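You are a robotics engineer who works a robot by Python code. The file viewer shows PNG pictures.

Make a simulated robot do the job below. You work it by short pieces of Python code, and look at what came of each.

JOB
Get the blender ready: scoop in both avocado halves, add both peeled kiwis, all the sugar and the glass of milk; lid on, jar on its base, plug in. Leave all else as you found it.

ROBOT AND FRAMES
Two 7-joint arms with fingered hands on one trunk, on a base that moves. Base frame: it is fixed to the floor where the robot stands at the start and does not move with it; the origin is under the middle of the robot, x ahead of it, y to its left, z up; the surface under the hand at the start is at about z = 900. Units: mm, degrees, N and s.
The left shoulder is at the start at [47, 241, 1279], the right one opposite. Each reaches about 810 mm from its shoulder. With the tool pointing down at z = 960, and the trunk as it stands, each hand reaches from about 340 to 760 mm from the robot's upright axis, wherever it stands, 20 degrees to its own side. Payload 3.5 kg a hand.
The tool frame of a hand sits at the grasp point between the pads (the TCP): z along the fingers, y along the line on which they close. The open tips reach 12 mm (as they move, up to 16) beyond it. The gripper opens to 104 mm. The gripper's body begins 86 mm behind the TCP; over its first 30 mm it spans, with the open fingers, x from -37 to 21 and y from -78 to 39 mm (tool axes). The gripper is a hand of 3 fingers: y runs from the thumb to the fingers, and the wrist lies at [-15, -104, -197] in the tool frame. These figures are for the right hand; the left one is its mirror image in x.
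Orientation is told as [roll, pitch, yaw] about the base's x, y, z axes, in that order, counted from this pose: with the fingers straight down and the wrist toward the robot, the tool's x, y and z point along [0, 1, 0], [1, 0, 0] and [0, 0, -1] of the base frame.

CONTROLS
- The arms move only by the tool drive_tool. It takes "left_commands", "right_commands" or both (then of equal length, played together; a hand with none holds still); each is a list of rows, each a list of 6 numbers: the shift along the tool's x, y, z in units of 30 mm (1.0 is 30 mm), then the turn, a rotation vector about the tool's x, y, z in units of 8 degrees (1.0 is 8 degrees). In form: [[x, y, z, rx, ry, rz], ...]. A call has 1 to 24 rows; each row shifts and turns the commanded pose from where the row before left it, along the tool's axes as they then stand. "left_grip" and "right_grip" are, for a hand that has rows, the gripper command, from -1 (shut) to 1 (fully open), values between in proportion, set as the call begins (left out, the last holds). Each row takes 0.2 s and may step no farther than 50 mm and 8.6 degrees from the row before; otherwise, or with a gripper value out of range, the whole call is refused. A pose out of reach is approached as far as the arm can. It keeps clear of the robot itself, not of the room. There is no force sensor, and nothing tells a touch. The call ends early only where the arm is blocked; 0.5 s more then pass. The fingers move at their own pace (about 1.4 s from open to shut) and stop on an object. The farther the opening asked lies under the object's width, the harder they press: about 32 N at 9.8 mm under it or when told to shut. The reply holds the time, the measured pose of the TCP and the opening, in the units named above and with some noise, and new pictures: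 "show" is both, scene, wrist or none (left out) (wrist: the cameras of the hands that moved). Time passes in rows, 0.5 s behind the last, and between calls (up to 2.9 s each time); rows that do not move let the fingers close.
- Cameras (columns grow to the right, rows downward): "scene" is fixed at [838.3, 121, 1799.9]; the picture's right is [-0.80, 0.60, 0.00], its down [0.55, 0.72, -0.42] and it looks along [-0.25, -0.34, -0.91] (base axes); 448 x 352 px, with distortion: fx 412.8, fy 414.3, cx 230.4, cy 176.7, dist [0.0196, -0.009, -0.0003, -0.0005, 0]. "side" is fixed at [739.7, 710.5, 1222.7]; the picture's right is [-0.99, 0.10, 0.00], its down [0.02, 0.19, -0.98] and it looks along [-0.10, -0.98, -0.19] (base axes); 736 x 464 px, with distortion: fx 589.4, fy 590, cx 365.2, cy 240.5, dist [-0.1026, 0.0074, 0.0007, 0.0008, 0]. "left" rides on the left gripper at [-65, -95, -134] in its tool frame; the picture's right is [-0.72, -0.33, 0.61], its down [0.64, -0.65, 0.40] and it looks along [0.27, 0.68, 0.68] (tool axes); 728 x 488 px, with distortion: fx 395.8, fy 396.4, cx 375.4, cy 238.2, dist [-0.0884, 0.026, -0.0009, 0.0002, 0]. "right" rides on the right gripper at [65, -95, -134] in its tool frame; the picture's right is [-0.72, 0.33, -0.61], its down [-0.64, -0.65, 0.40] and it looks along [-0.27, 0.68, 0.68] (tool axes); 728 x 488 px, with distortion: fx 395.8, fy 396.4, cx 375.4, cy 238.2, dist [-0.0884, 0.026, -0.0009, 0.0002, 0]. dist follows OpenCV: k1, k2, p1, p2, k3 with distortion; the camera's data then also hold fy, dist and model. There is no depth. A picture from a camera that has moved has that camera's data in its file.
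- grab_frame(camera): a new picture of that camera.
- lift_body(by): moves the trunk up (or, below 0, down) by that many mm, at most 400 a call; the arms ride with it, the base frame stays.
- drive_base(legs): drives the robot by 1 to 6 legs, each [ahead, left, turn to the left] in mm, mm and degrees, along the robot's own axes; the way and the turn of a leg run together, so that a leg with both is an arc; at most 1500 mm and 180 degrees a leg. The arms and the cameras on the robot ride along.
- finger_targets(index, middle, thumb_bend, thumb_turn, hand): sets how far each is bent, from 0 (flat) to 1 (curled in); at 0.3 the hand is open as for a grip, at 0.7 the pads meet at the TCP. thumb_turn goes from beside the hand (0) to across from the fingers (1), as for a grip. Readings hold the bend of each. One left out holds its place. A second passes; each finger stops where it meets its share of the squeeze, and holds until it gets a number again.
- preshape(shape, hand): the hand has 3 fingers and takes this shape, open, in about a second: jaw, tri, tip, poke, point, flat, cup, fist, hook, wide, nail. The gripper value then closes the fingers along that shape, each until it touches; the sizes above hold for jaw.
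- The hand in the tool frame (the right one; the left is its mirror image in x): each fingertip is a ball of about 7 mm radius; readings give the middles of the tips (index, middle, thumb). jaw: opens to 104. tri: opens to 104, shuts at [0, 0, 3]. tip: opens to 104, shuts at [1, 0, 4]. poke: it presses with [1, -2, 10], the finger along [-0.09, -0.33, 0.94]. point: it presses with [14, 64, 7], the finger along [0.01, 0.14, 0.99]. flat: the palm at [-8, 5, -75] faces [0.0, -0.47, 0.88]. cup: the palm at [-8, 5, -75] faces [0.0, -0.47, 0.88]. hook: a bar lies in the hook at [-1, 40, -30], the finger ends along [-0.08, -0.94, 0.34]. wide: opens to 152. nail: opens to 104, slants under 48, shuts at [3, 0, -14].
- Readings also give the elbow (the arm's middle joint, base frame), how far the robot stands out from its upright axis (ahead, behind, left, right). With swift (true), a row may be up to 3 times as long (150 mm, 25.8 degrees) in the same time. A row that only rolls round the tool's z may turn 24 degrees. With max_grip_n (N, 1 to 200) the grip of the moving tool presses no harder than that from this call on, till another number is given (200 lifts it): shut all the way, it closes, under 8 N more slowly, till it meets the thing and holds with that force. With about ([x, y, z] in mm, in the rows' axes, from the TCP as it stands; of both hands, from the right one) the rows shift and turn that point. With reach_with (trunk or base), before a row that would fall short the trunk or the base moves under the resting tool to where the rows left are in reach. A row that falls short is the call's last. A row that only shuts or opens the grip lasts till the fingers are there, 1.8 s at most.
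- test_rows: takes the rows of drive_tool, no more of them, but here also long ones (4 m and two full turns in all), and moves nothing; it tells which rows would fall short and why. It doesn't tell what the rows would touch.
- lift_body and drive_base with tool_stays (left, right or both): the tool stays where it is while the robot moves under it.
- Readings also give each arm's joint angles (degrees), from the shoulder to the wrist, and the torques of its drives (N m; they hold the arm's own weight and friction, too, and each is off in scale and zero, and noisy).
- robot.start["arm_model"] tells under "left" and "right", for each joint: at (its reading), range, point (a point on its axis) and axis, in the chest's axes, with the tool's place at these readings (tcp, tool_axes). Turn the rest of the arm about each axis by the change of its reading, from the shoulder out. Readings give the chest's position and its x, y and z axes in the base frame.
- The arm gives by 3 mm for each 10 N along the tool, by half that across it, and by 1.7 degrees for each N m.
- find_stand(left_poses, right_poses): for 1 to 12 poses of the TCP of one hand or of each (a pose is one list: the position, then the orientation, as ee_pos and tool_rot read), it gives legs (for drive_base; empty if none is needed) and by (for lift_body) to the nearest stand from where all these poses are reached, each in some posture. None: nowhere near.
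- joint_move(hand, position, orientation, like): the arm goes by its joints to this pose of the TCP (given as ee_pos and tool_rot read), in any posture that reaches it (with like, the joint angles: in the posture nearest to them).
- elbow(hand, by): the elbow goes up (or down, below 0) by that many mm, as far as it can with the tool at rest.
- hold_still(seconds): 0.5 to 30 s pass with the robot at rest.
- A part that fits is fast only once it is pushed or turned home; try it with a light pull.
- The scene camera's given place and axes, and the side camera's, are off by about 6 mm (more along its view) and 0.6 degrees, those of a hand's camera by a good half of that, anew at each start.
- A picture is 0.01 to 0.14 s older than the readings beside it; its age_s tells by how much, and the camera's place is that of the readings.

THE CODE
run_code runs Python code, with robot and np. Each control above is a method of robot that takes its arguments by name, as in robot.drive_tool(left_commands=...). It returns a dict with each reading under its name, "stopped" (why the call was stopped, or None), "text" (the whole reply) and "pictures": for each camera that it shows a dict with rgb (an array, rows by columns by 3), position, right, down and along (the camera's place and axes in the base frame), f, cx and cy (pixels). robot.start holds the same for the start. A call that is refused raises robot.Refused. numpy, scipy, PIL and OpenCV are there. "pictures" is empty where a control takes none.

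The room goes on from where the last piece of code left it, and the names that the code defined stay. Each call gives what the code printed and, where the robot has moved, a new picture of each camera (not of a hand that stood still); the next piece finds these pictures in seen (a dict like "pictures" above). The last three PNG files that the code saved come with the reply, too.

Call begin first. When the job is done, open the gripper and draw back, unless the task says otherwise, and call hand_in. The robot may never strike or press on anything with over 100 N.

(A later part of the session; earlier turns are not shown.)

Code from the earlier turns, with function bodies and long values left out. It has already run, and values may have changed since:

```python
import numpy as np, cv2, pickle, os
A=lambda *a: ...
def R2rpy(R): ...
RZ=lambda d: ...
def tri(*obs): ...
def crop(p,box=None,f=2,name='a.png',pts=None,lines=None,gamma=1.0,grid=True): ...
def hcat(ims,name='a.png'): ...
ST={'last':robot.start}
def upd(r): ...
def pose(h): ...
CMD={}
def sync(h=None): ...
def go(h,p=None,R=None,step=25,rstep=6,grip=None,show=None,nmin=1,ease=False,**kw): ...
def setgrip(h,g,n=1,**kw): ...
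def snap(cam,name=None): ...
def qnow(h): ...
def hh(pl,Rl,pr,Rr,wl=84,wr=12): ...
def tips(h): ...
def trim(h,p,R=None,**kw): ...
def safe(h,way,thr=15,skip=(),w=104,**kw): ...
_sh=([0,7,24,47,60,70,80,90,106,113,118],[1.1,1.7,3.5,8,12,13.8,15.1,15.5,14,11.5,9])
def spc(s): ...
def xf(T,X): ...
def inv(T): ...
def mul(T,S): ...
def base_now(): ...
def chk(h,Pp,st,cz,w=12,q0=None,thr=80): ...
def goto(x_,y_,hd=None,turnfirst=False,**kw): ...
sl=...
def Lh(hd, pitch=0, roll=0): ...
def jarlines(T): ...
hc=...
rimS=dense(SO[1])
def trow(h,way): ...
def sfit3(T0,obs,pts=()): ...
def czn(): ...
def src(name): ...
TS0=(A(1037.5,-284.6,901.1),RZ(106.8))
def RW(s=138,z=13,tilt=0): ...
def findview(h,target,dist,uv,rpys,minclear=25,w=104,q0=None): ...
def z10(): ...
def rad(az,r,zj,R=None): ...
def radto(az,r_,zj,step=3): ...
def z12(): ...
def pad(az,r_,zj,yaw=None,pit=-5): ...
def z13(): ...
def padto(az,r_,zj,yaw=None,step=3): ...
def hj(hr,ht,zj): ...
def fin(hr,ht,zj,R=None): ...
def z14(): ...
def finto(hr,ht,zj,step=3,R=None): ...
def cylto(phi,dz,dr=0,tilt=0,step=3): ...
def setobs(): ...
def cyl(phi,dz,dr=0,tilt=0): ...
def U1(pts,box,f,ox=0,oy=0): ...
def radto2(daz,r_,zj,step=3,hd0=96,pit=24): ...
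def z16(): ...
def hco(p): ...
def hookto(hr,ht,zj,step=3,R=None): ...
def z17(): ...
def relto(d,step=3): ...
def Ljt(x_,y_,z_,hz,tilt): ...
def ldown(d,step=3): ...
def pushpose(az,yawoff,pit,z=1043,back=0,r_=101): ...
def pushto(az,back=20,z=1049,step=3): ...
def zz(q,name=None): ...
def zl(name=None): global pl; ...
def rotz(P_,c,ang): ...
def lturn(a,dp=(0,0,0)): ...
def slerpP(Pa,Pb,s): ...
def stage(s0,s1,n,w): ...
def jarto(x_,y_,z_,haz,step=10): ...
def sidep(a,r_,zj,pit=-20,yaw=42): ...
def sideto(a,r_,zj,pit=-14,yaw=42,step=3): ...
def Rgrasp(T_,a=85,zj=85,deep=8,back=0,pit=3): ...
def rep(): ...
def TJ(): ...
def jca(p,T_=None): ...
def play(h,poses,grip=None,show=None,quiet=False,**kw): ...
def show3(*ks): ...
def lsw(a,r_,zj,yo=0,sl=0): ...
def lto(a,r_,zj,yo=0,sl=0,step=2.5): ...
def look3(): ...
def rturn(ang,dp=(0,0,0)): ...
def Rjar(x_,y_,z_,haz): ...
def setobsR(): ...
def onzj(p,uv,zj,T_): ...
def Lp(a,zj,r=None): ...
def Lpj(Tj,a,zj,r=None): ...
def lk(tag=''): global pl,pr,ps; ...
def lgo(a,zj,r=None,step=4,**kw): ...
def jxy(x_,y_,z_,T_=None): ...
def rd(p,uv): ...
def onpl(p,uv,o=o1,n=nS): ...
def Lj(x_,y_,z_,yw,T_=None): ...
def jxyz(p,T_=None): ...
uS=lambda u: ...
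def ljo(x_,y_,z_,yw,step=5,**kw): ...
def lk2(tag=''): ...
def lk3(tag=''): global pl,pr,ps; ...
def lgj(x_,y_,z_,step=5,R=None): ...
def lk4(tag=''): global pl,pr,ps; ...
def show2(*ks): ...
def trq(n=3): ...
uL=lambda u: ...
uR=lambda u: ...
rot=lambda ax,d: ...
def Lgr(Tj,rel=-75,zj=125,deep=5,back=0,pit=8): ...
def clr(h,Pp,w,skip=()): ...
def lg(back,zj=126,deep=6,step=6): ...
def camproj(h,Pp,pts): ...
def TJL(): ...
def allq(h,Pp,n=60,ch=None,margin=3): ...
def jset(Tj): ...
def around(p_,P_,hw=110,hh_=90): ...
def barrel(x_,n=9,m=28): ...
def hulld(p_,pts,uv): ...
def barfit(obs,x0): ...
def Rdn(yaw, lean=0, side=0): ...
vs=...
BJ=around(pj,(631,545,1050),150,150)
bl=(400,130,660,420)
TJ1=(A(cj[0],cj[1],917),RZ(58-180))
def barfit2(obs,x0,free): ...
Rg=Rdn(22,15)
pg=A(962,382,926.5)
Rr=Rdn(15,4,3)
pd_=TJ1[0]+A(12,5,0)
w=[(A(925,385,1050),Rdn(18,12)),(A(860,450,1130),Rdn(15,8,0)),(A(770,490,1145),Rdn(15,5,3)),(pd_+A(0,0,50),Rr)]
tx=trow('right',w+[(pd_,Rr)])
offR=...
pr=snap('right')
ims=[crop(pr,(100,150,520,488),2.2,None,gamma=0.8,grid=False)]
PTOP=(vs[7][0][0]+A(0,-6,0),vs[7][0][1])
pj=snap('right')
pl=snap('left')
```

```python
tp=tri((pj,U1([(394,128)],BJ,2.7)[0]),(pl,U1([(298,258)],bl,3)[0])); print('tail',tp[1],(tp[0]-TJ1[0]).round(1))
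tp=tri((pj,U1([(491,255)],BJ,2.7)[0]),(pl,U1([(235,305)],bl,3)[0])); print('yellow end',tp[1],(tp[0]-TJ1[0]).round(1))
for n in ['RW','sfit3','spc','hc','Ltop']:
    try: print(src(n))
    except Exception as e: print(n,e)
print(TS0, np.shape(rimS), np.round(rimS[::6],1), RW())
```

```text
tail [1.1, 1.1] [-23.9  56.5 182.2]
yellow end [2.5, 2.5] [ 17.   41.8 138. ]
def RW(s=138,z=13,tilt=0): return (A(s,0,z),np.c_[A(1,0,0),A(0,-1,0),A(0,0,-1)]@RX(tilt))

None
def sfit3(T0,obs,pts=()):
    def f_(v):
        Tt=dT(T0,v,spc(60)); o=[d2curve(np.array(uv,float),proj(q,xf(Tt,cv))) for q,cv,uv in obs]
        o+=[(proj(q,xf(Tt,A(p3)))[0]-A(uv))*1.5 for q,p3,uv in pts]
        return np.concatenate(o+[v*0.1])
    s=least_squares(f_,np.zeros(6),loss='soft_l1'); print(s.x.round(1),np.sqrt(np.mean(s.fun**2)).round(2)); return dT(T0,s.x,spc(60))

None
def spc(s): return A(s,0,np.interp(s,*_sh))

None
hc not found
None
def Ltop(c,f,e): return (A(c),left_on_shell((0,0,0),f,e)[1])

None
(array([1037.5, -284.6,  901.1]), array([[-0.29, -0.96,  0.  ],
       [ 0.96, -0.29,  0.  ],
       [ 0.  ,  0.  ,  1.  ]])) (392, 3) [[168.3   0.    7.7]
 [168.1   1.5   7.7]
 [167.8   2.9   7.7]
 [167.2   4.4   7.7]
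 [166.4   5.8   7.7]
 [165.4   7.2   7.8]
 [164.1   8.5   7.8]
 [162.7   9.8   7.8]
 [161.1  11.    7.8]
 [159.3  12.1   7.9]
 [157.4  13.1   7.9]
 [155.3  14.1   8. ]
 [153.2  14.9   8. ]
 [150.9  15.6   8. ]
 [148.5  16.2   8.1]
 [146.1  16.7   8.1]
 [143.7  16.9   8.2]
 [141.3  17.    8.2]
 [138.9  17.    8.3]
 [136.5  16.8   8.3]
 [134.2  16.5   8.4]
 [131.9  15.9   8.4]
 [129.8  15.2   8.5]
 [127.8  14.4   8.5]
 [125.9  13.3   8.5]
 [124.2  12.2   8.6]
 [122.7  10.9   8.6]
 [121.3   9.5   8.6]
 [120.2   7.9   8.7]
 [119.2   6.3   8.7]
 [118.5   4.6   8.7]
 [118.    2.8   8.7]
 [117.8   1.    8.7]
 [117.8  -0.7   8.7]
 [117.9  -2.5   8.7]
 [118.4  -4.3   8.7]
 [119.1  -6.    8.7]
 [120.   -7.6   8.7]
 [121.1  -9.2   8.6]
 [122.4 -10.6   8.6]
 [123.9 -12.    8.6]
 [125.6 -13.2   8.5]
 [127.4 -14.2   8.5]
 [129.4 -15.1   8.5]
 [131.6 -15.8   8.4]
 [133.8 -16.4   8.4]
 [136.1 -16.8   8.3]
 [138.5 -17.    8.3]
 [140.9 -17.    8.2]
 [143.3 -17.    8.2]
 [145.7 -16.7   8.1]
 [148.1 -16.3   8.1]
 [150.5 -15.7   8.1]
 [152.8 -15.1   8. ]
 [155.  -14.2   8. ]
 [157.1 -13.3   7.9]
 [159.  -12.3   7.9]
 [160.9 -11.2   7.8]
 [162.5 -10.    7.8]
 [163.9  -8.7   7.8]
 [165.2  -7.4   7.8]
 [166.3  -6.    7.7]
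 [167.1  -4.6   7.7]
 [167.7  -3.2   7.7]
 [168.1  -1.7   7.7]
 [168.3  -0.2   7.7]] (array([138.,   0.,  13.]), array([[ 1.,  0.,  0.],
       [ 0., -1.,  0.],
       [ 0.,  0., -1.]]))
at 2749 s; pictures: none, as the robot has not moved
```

```python
safe('left',[(A(470,700,1200),Lh(-45,25))])
safe('right',[(A(600,470,1190),Rdn(40,0))],w=50)
goto(-60,620,5); sync('left'); sync('right')
st_=base_now(); cz_=czn(); print(st_,cz_,pose('left')[0],pose('right')[0],R2rpy(pose('right')[1]))
Tsp=(A(437,525,901),RZ(103))
Pg=mul(Tsp,RW()); print(Pg[0],R2rpy(Pg[1]),chk('right',Pg,st_,cz_,w=50,q0=A(70,20,-85,80,0,-60,30)))
print(hh(*CMD['left'],Pg[0]+A(0,0,150),Pg[1],104,50))
vs=findview('right',A(415,605,905),[330,380],(250,300),[R2rpy(Rdn(yw,ln)) for yw in (13,45,80) for ln in (-10,5,20)],w=50,q0=A(76,29,-67,117,30,-100,84))
```

```text
left at [ 469.9  700.3 1201.2] [-65.5   0.2  45.5] w 101.4 err [-0.1  0.3  1.2] [-0.49 -0.21  0.5 ]
right at [ 599.   471.  1190.1] [ 0.1 -0.4 40. ] w 47.8 err [-1.   1.   0.1] [ 0.33 -0.24  0.  ]
base [-57.8, 621.6, 4.7]
[-57.8 621.6   4.7] 1257.3 [ 385.3  743.4 1199.3] [ 404.1  480.1 1190.4] [ 0.2 -0.4 14.9]
[405.96 659.46 914.  ] [ 0.  0. 13.] ([51, 14, -69, 105, 16, -90, 63], 0.1, {'counter': (-4, 'hand8'), 'kbowl': (46, 'hand6'), 'avoB': (25, 'hand6')})
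(10, 'hand11', 'hand12')
0 [ 395.  578. 1069.] [-0. 10. 13.] 330 [77, 28, -65, 116, 56, -103, 67] 80 -11 -71
1 [ 379.  582. 1117.] [-0. 10. 13.] 380 [82, 26, -60, 118, 62, -109, 69] 80 -11 -71
2 [ 354.  569. 1057.] [-0. -5. 13.] 330 [72, 34, -70, 138, 38, -104, 78] 80 -1 -57
3 [ 327.  570. 1099.] [-0. -5. 13.] 380 [78, 30, -66, 142, 47, -113, 83] 80 -1 -57
4 [ 412.  572. 1069.] [ 0. 10. 45.] 330 [80, 34, -67, 110, 69, -85, 30] 80 21 -71
5 [ 397.  566. 1117.] [ 0. 10. 45.] 380 [84, 34, -62, 112, 74, -91, 32] 80 21 -71
6 [ 383.  542. 1057.] [ 0. -5. 45.] 330 [73, 52, -67, 130, 59, -68, 37] 80 31 -57
7 [ 359.  528. 1099.] [ 0. -5. 45.] 380 [76, 55, -61, 136, 66, -73, 38] 80 31 -57
8 [ 356.  516. 1035.] [ -0. -20.  45.] 330 [63, 69, -73, 142, 34, -44, 47] 80 35 -42
9 [ 432.  576. 1069.] [ 0. 10. 80.] 330 [84, 32, -70, 95, 88, -79, -15] 80 56 -71
10 [ 423.  563. 1117.] [ 0. 10. 80.] 380 [87, 33, -65, 97, 92, -85, -13] 80 56 -71
11 [ 424.  535. 1057.] [ 0. -5. 80.] 330 [78, 48, -69, 104, 98, -62, -25] 80 66 -57
12 [ 413.  510. 1099.] [ 0. -5. 80.] 380 [79, 52, -63, 107, 101, -67, -25] 80 66 -57
13 [ 418.  499. 1035.] [  0. -20.  80.] 330 [70, 61, -71, 105, 118, -45, -50] 80 70 -42
14 [ 405.  464. 1068.] [  0. -20.  80.] 380 [69, 67, -64, 108, 121, -51, -51] 80 70 -42
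at 2756 s; pictures: scene, right, left, side
```

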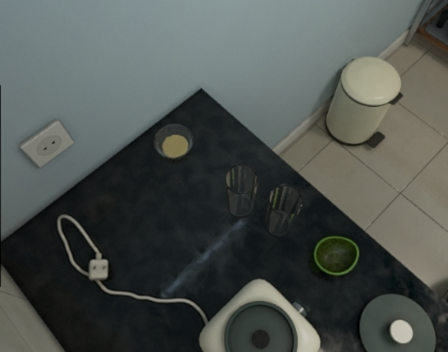

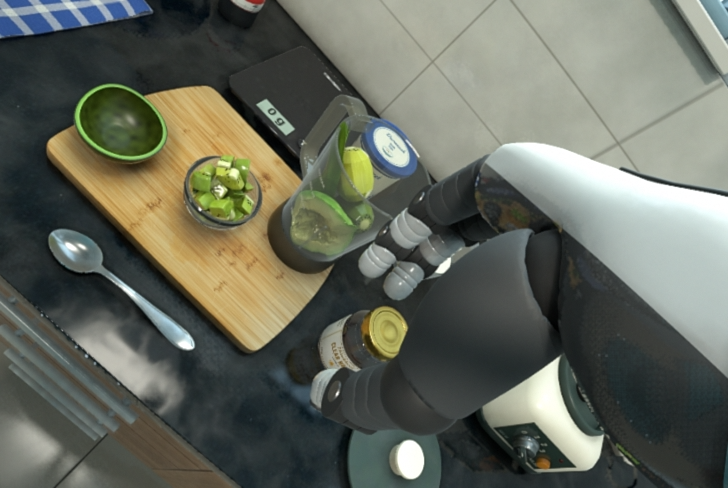

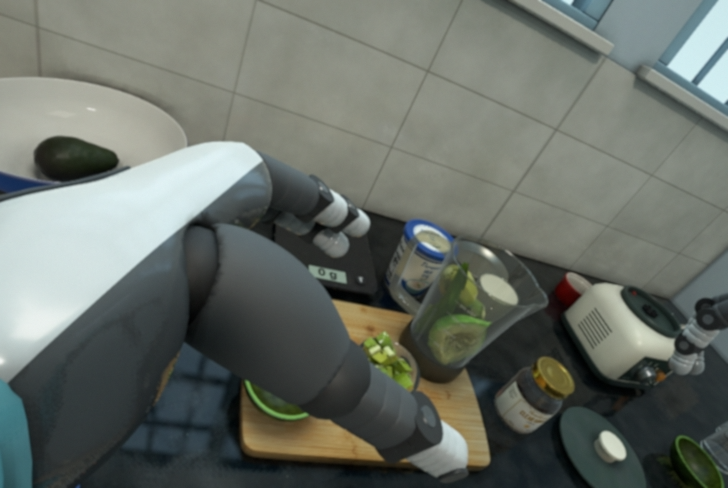

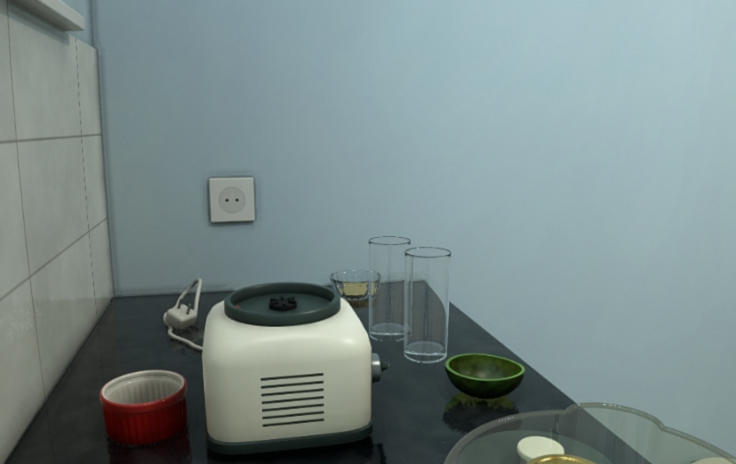

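```python
SPa=seen['right']
safe('left',[(A(360,900,1230),Lh(-40,25))]); print(qnow('left').round())
safe('right',[vs[4][0]],w=50); S1=snap('right')
safe('right',[(A(400,610,1020),Rdn(13,5))],w=50); S2=snap('right')
bS1=(60,150,380,470); bS2=(80,150,400,470)
sl=lambda T_: [xf(T_,rimS),xf(T_,np.array([spc(s) for s in np.linspace(0,118,20)]))]
crop(S1,bS1,3,'a.png',lines=sl(Tsp)); crop(S2,bS2,3,'b.png',lines=sl(Tsp))
```

```text
Traceback (most recent call last):
  File "code736", line 2, in <module>
    safe('left',[(A(360,900,1230),Lh(-40,25))]); print(qnow('left').round())
    ~~~~^^^^^^^^^^^^^^^^^^^^^^^^^^^^^^^^^^^^^^^
  File "code44", line 10, in safe
    if bad or worst>3: raise RuntimeError('unsafe %s ikerr %.1f q %s'%(bad,worst,np.round(q)))
                       ^^^^^^^^^^^^^^^^^^^^^^^^^^^^^^^^^^^^^^^^^^^^^^^^^^^^^^^^^^^^^^^^^^^^^^^
RuntimeError: unsafe {} ikerr 28.0 q [ 80.  86. -58. 144.  49. -59. 136.]
at 2756 s; pictures: none, as the robot has not moved
```

```python
safe('left',[(A(480,900,1200),Lh(-35,25))]); print(qnow('left').round())
safe('right',[vs[4][0]],w=50); S1=snap('right')
safe('right',[(A(400,610,1020),Rdn(13,5))],w=50); S2=snap('right')
bS1=(60,150,380,470); bS2=(80,150,400,470)
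sl=lambda T_: [xf(T_,rimS),xf(T_,np.array([spc(s) for s in np.linspace(0,118,20)]))]
crop(S1,bS1,3,'a.png',lines=sl(Tsp)); crop(S2,bS2,3,'b.png',lines=sl(Tsp))
```

```text
left at [ 478.8  901.2 1200.8] [-65.4  -0.3  54.9] w 101.4 err [-1.2  1.2  0.8] [ 0.02 -0.5  -0.1 ]
[ 86.  66. -76. 130.  24. -67. 148.]
right at [ 413.5  573.7 1067.6] [ 0.  10.3 45.2] w 47.8 err [ 1.43  1.89 -1.7 ] [-0.21  0.21  0.2 ]
right at [ 401.9  611.3 1019.4] [ 0.  -4.9 13.4] w 47.8 err [ 1.9  1.3 -0.6] [-0.02  0.1   0.4 ]
at 2762 s; pictures: scene, right, left, side, a.png, b.png
```

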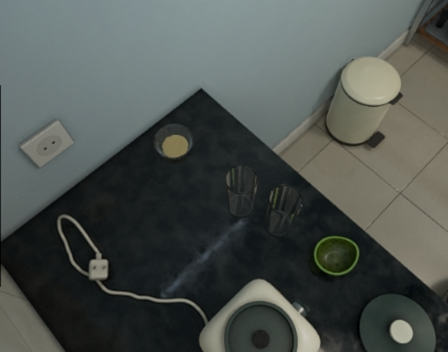

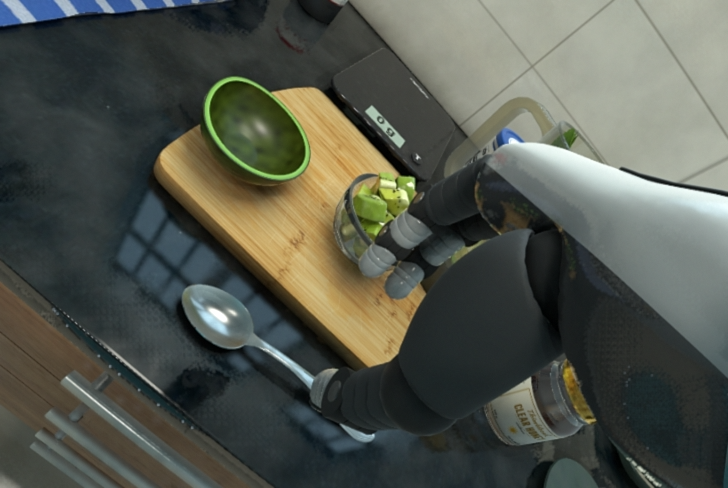

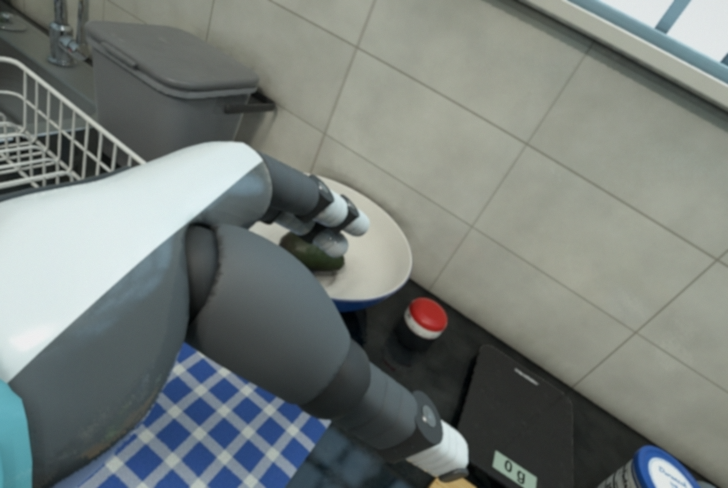

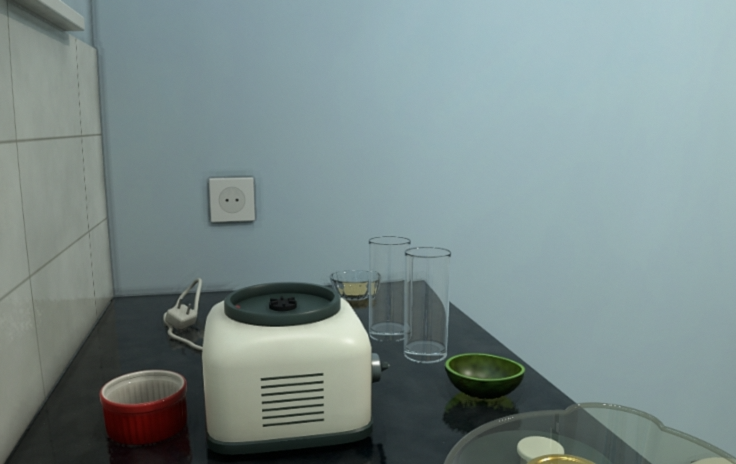

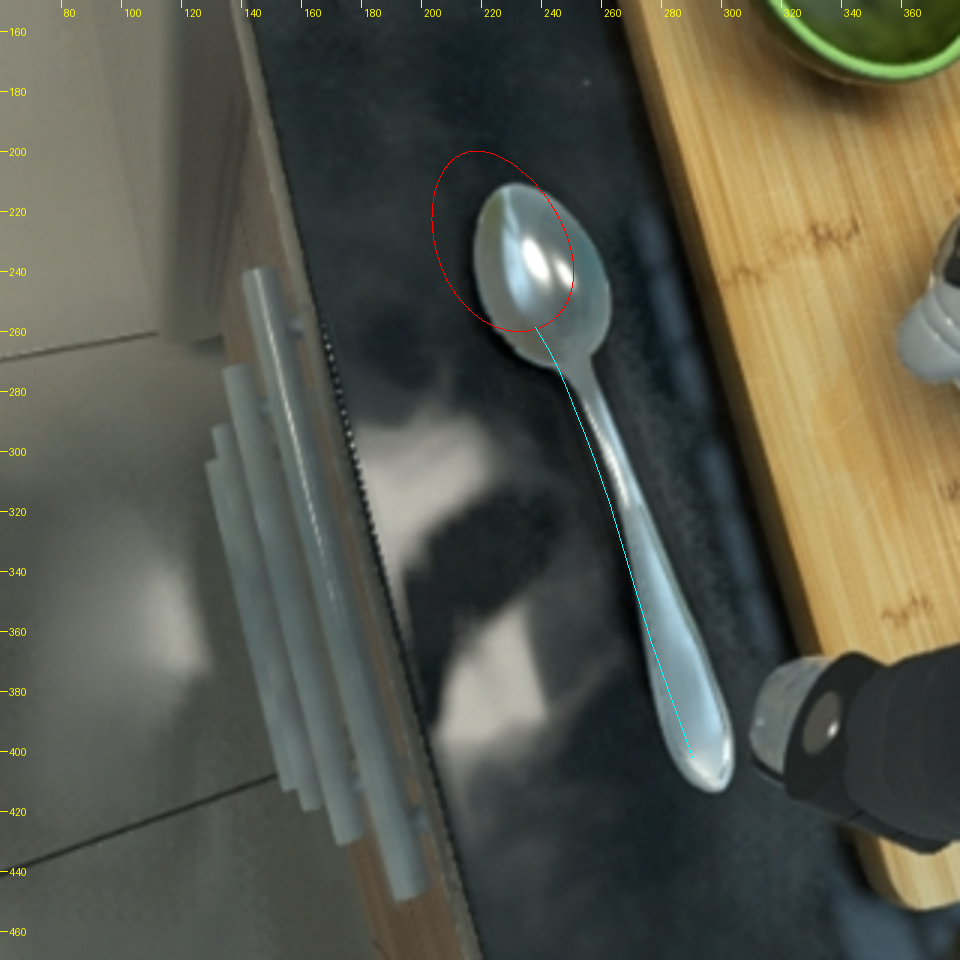

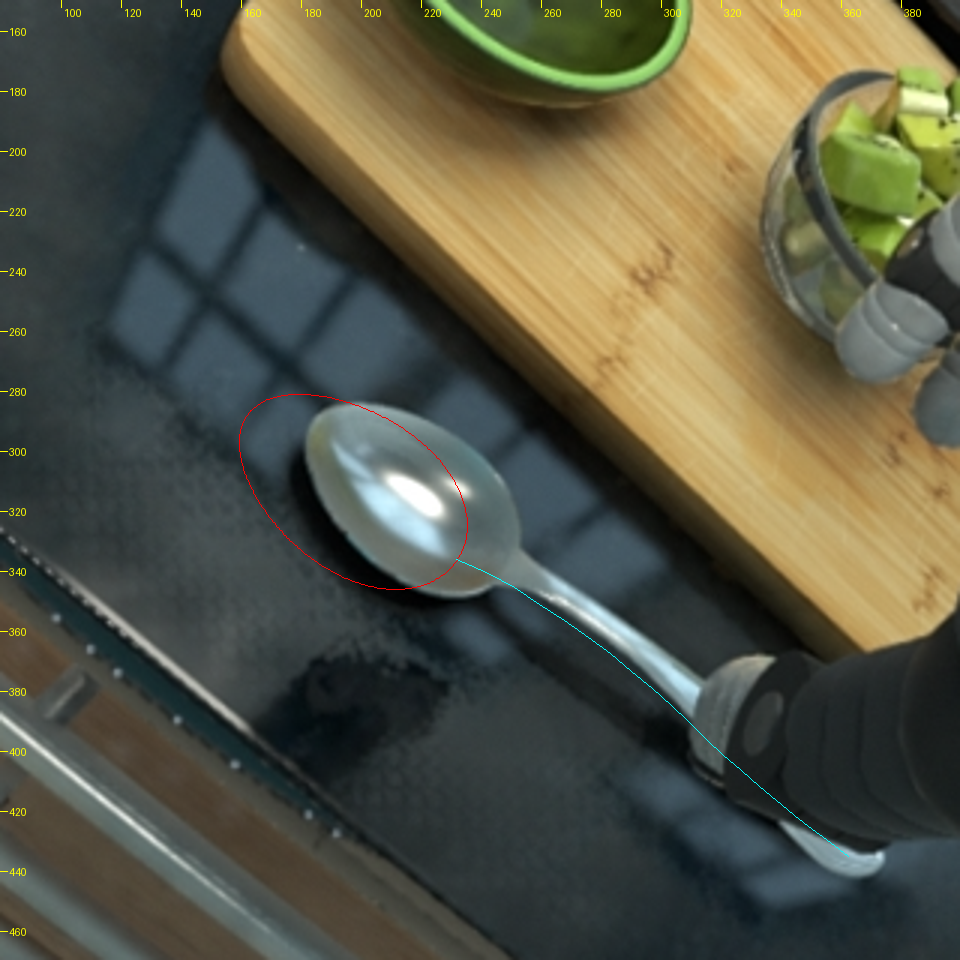

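```python
r1=U1([(515,185),(483,210),(474,260),(490,320),(530,360),(600,345),(610,300),(590,235),(555,195)],bS1,3)
r2=U1([(350,403),(315,420),(306,455),(335,520),(400,578),(470,597),(520,540),(505,485),(440,425)],bS2,3)
Tsp=sfit3((A(438,516,901),RZ(101)),[(S1,rimS,r1),(S2,rimS,r2)],[(S1,spc(0),U1([(715,790)],bS1,3)[0]),(S2,spc(0),U1([(880,868)],bS2,3)[0])])
print(Tsp[0],Tsp[1],xf(Tsp,A(142,0,8.2)))
yw=np.degrees(np.arctan2(Tsp[1][1,0],Tsp[1][0,0])); cb=np.ravel(xf(Tsp,A(142,0,8.2)))
Tsp=(A(cb[0],cb[1],901)-RZ(yw)@A(142,0,0),RZ(yw)); print(Tsp[0],yw)
Pg=mul(Tsp,RW(s=141)); print(Pg[0],R2rpy(Pg[1]))
go('right',Pg[0]+A(0,0,35),Pg[1],step=15,grip=50/52-1); trim('right',Pg[0]+A(0,0,35),Pg[1])
S3=snap('right'); crop(S3,(200,200,480,480),3.4,'a.png',lines=sl(Tsp))
```

```text
[ 3.8 -0.8 -1.5  0.1 -1.3  0. ] 0.46
[442.07 515.21 899.58] [[-0.19 -0.98 -0.02]
 [ 0.98 -0.19 -0.  ]
 [-0.   -0.02  1.  ]] [[414.78 654.58 907.48]]
[441.88 515.19 901.  ] 101.00046873692747
[414.97 653.6  914.  ] [ 0.  0. 11.]
right at [415.  654.8 947.3] [-0.3  0.1 11. ] w 49.3 err [ 0.03  1.2  -1.7 ] [-0.31  0.04 -0.  ]
right at [415.4 652.  950.1] [ 0.5  0.1 11.1] w 49.3 err [ 0.45 -0.39 -0.6 ] [0.16 0.23 0.1 ]
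at 2764 s; pictures: scene, right, side, a.png
```

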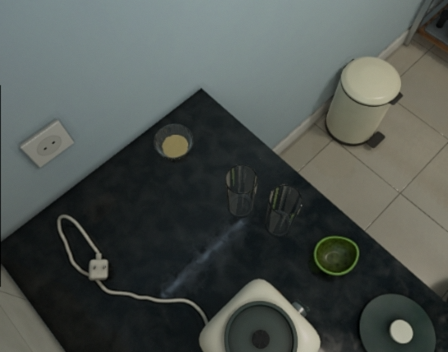

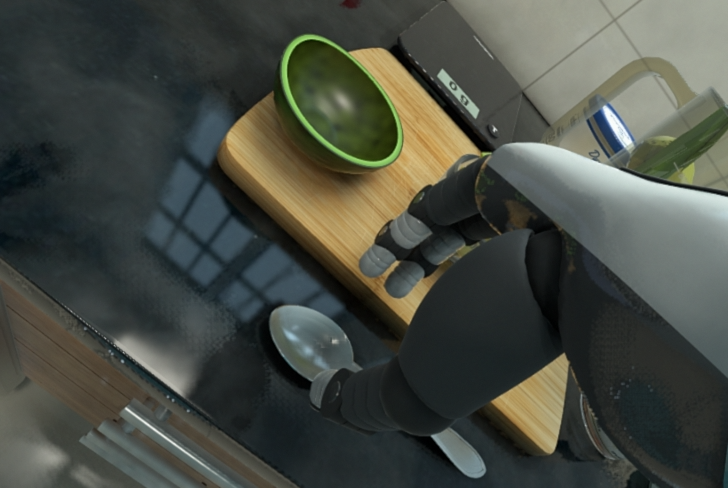

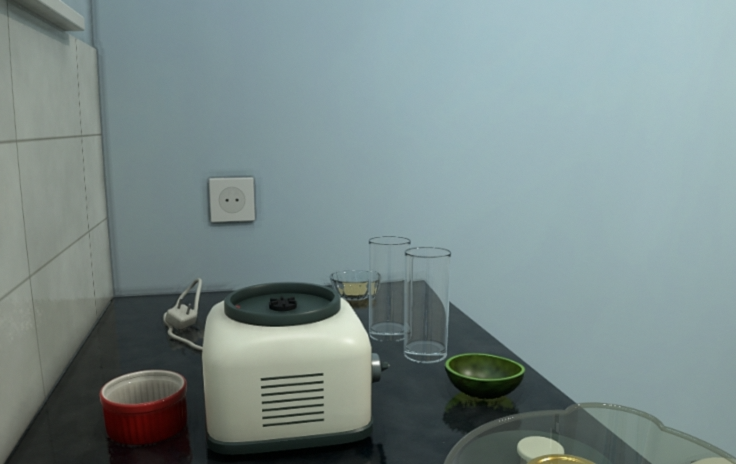

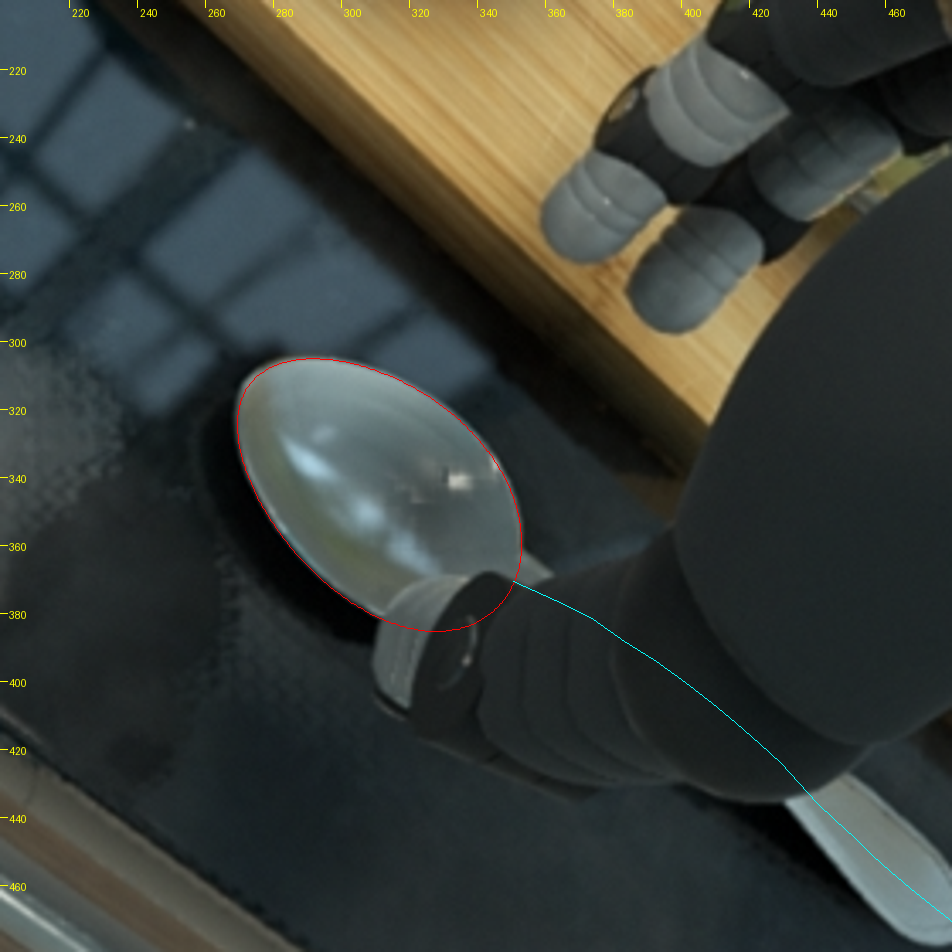

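```python
offR=A(0.3,0,-0.8); Rg=Pg[1]; pg=mul(Tsp,RW(s=140))[0]+A(-1,0,0)
go('right',pg+A(0,0,10)-offR,Rg,step=8,grip=44/52-1); t0=ST['last']['right_joint torques']; print(t0)
for z_ in (917,914,912.5):
    go('right',A(pg[0],pg[1],z_)-offR,Rg,step=4); print(z_,ST['last']['right_joint torques'],tips('right')[:,2].round(1))
setgrip('right',-1,n=6,max_grip_n=8); rep()
pr=snap('right'); ims=[crop(pr,(240,200,520,480),3,None,grid=False)]
go('right',CMD['right'][0]+A(0,0,25),Rg,step=5); upd(robot.hold_still(seconds=1)); rep()
pr=snap('right'); ims.append(crop(pr,(240,200,520,480),3,None,grid=False,lines=sl(mul(pose('right'),inv(RW(s=140,z=12))))))
hcat(ims,'a.png')
```

```text
right at [414.8 654.2 923.2] [-0.1  0.  11.1] w 43.6 err [ 0.94  1.59 -1.6 ] [-0.1  -0.02  0.1 ]
[12.61, 0.03, 4.79, 1.31, -0.64, 0.1, 0.1]
right at [414.7 653.9 917.8] [-0.1  0.1 11.1] w 43.6 err [0.84 1.29 0.  ] [-0.12  0.08  0.1 ]
917 [12.59, -0.87, 4.61, 0.62, -0.65, 0.04, 0.09] [913.  913.5 914.9]
right at [415.3 655.  916.3] [ 0.  -0.3 11.2] w 43.5 err [1.44 2.39 1.5 ] [ 0.06 -0.29  0.2 ]
914 [10.52, -0.58, 3.33, 0.3, -0.17, 0.12, 0.09] [911.7 911.9 913.1]
right at [414.9 655.1 914.6] [ 0.1 -0.6 11. ] w 42.9 err [1.04 2.49 1.3 ] [ 0.21 -0.57  0.  ]
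912.5 [9.95, -0.57, 2.96, 0.97, 0.0, 0.42, 0.05] [910.2 910.4 911.3]
right at [415.3 654.4 912.4] [ 0.   0.1 11.1] w 17.7 err [ 1.44  1.79 -0.9 ] [-0.02  0.1   0.1 ]
R 17.7 [[6.9, 9.5, 2.1], [-10.6, 15.0, 2.6], [0.4, -14.1, 1.3]] [12.86, -0.17, 4.61, 0.61, -0.49, -0.01, 0.05] | L 101.4 [[-5.6, 59.1, 2.1], [10.8, 59.0, 4.0], [0.1, -60.3, 2.5]] [9.47, 1.27, 6.25, 0.04]
right at [414.6 655.  938.2] [ 0.   0.  11.1] w 0.0 err [ 0.74  2.39 -0.1 ] [-0.  -0.   0.1]
R 0.0 [[5.2, 4.1, 3.5], [-11.1, 2.8, 2.8], [-0.6, -3.7, 2.0]] [13.06, -0.38, 4.73, 1.02, -0.6, -0.01, 0.03] | L 101.4 [[-5.6, 59.1, 2.1], [10.8, 59.0, 4.0], [0.1, -60.3, 2.5]] [9.66, 0.84, 5.93, 0.38]
at 2772 s; pictures: scene, right, side, a.png
```

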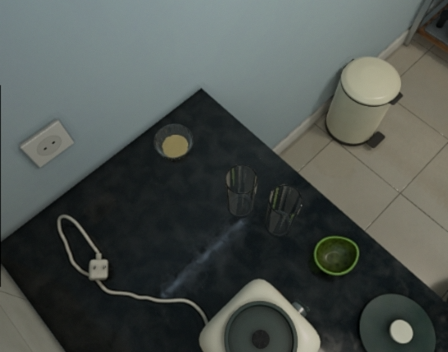

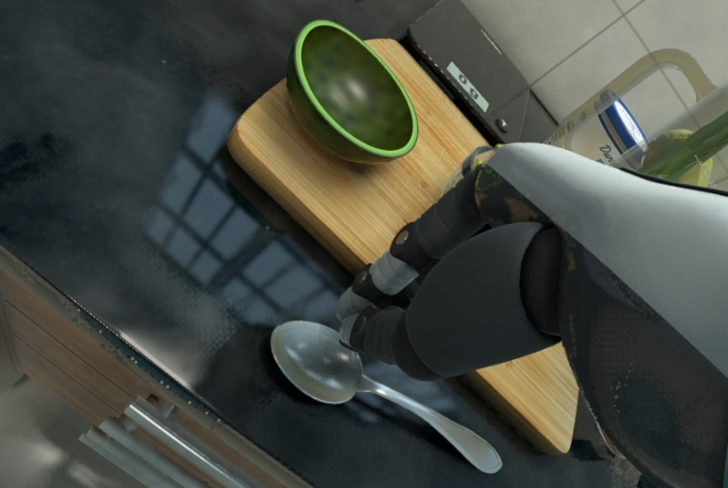

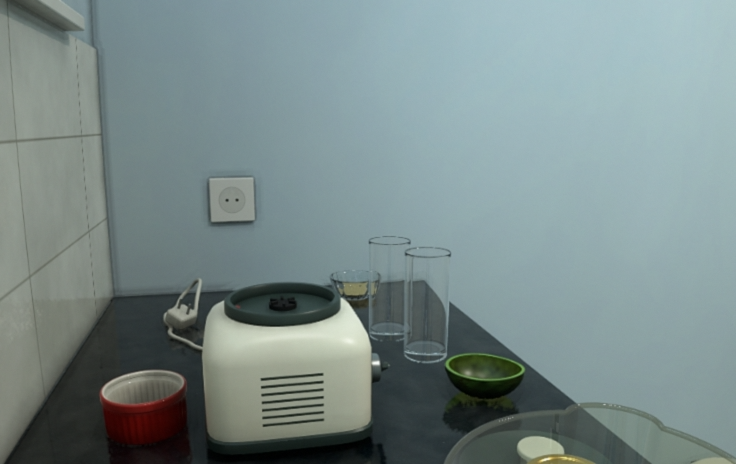

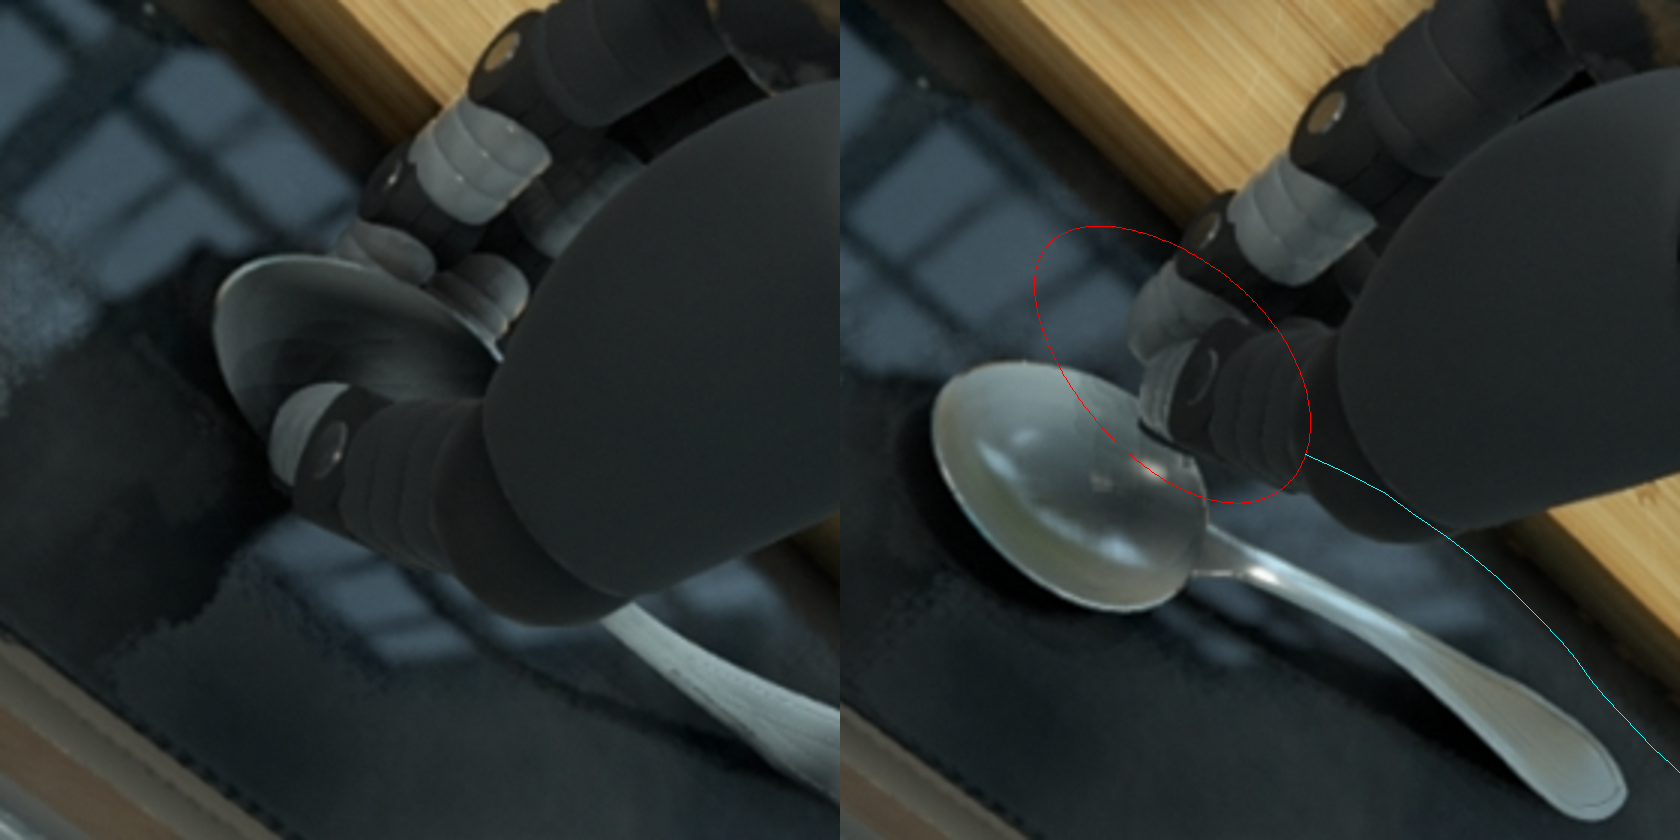

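```python
print(_sh, type(hc), np.shape(hc)); print(np.round(np.array(hc)[::8],1) if np.ndim(hc)==2 else hc)
go('right',A(400,620,1000),Rdn(13,5),step=15,grip=50/52-1); S2=snap('right')
safe('right',[(A(413,590,1040),Rdn(45,-10))],w=50); S1=snap('right')
bS1=(60,150,380,470); bS2=(80,150,400,470)
crop(S1,bS1,3,'a.png',lines=sl(Tsp)); crop(S2,bS2,3,'b.png',lines=sl(Tsp))
```

```text
([0, 7, 24, 47, 60, 70, 80, 90, 106, 113, 118], [1.1, 1.7, 3.5, 8, 12, 13.8, 15.1, 15.5, 14, 11.5, 9]) <class 'numpy.ndarray'> (60, 3)
[[  5.    0.    1.5]
 [ 19.5   0.    3. ]
 [ 34.    0.    5.5]
 [ 48.5   0.    8.5]
 [ 63.    0.   12.2]
 [ 77.5   0.   14.8]
 [ 92.1   0.   15.1]
 [106.6   0.   12.8]]
right at [399.5 621.4 998.7] [ 0.3 -4.9 13.1] w 47.3 err [-0.5  1.4 -1.3] [0.27 0.16 0.13]
right at [ 412.7  591.8 1039.9] [ 0.3  9.8 45.5] w 47.3 err [-0.3  1.8 -0.1] [0.35 0.07 0.45]
at 2775 s; pictures: scene, right, side, a.png, b.png
```

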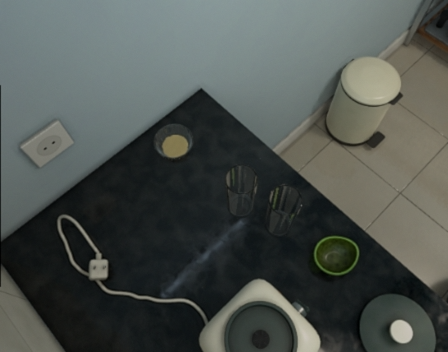

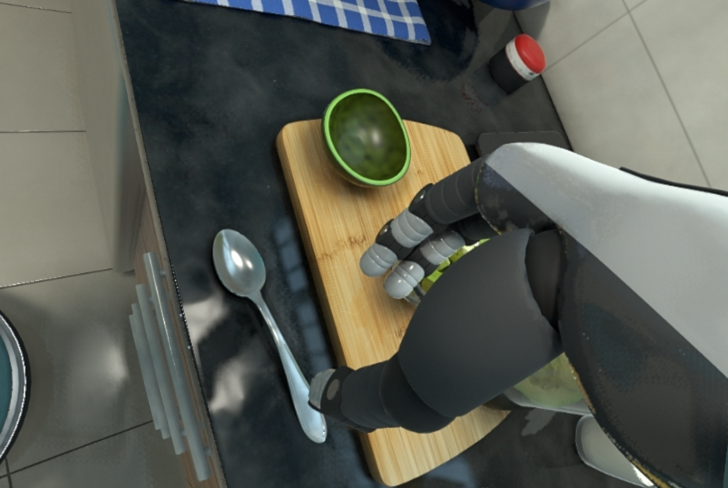

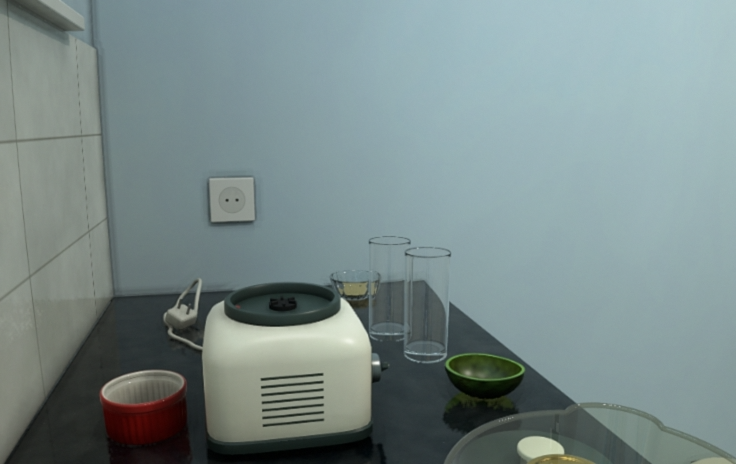

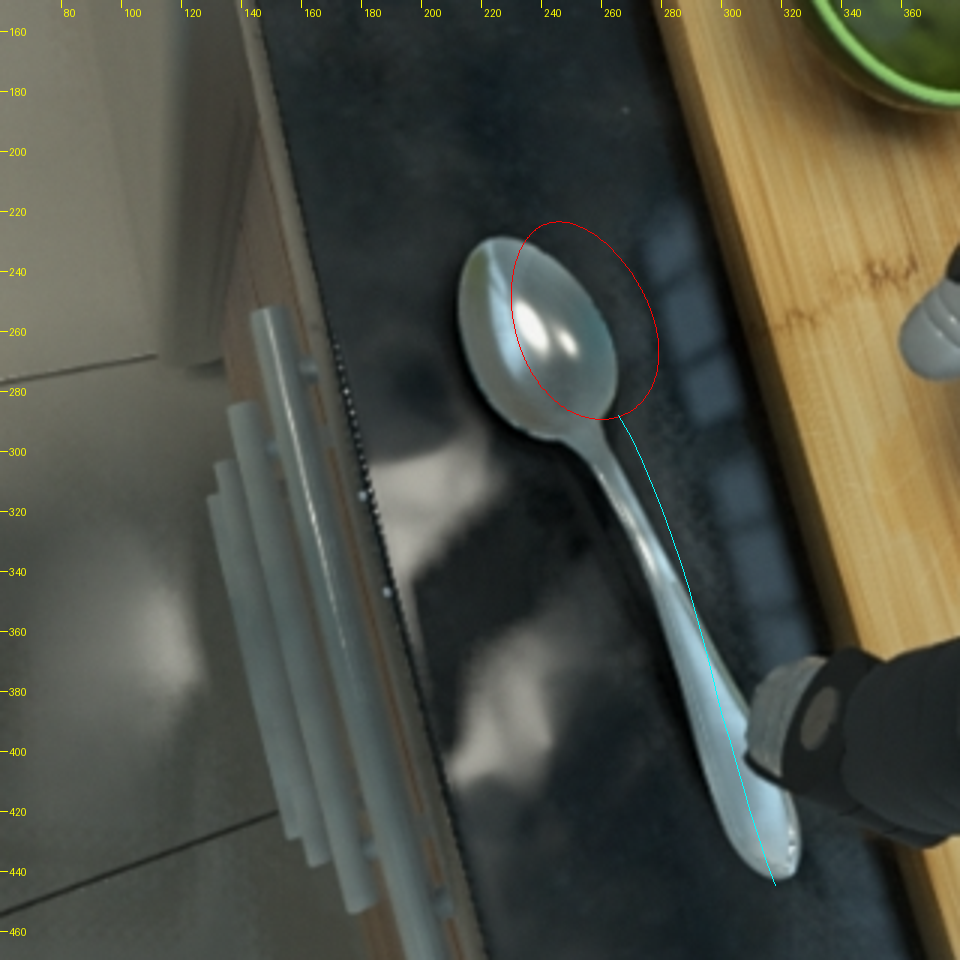

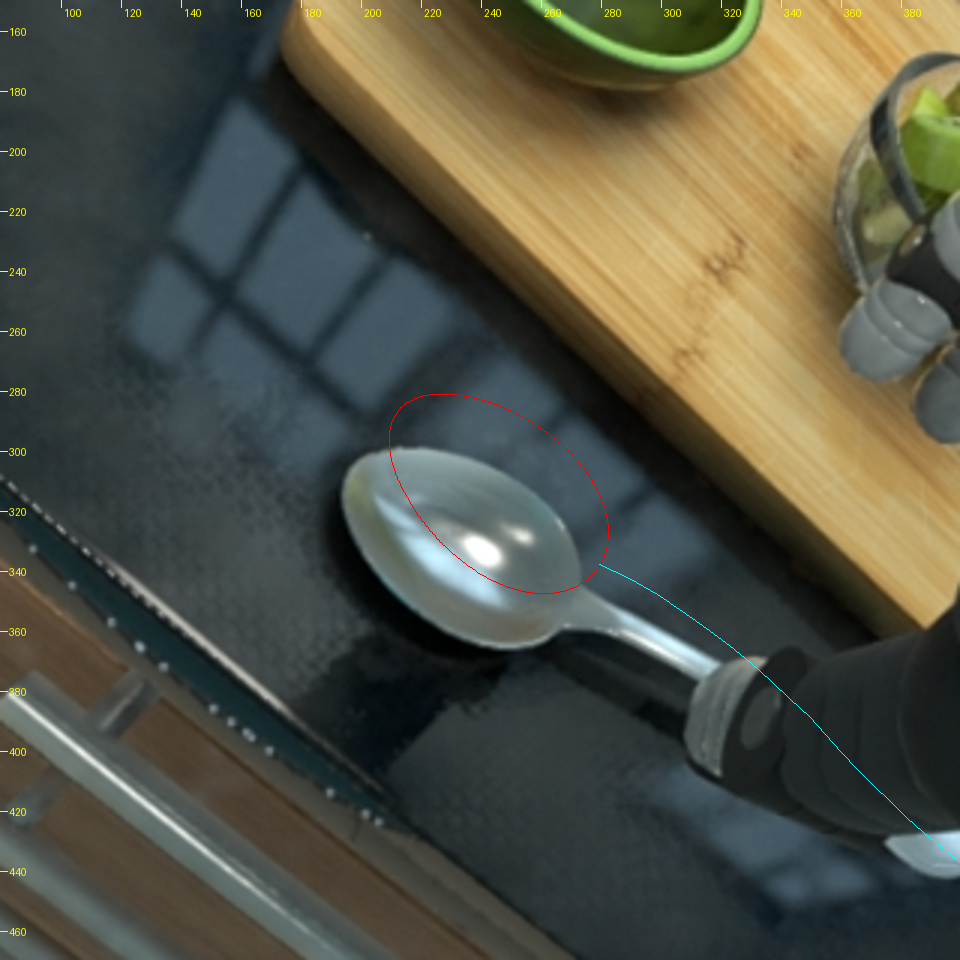

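```python
r1=U1([(500,238),(468,260),(458,310),(472,370),(515,425),(550,438),(612,410),(615,355),(585,290),(540,248)],bS1,3)
r2=U1([(400,448),(355,460),(342,495),(365,555),(430,620),(510,648),(560,630),(580,570),(555,515),(485,465)],bS2,3)
n1=U1([(600,455),(630,515),(665,580),(710,690)],bS1,3); n2=U1([(620,620),(660,641),(700,663)],bS2,3)
Tf=sfit3((A(442,517,901),RZ(106)),[(S1,rimS,r1),(S2,rimS,r2),(S1,hc,n1),(S2,hc,n2)],[(S1,spc(0),U1([(782,880)],bS1,3)[0])])
pn=np.ravel(xf(Tf,spc(84))); yw=np.degrees(np.arctan2(Tf[1][1,0],Tf[1][0,0])); print(Tf[0],yw,pn,xf(Tf,A(142,0,8.2)))
Tsp=(A(pn[0],pn[1],901)-RZ(yw)@A(84,0,0),RZ(yw))
Pg=mul(Tsp,RW(s=85.5,z=12)); print(Pg[0],R2rpy(Pg[1]))
Pp=mul(TS0,RW(s=85.5,z=12)); print(Pp[0],chk('right',Pp,(188,-125,30),1258,w=20,q0=A(72,31,-60,30,57,-45,12)))
Pp=mul(TS0,RW(s=85.5,z=12,tilt=15)); print(Pp[1][:,2],chk('right',Pp,(188,-125,30),1258,w=20,q0=A(72,31,-60,30,57,-45,12)))
go('right',Pg[0]+A(0,0,40),Pg[1],step=15,grip=30/52-1); trim('right',Pg[0]+A(0,0,40),Pg[1])
S3=snap('right'); crop(S3,(160,200,480,480),3.2,'a.png',lines=sl(Tf),pts=[pn])
```

```text
[ 1.8 -1.3 -1.  -1.   1.5  1.1] 0.76
[444.54 515.76 900.64] 107.08065386514869 [420.26 596.34 915.05] [[403.05 651.65 907.42]]
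[419.82 597.77 913.  ] [ 0.    0.   17.08]
[1012.79 -202.75  913.1 ] ([76, 28, -55, 12, 66, -42, -7], 0.2, {'wallB': (18, 'hand6'), 'counter': (-5, 'hand8'), 'plug': (-3, 'hand10'), 'cord2': (9, 'hand11'), 'cord3': (66, 'hand9')})
[-0.25 -0.07 -0.97] ([80, 24, -72, 4, 79, -56, -9], 58.0, {'wallB': (7, 'hand6'), 'counter': (-9, 'hand8'), 'plug': (7, 'hand10'), 'cord2': (9, 'hand11'), 'cord3': (75, 'hand10')})
right at [419.4 598.3 952.7] [ 0.2 -0.1 16.9] w 31.4 err [-0.42  0.53 -0.3 ] [ 0.22 -0.04 -0.18]
right at [421.9 598.7 953. ] [-0.1  0.4 17.4] w 31.4 err [ 1.65  1.46 -0.3 ] [0.01 0.32 0.14]
at 2777 s; pictures: scene, right, side, a.png
```

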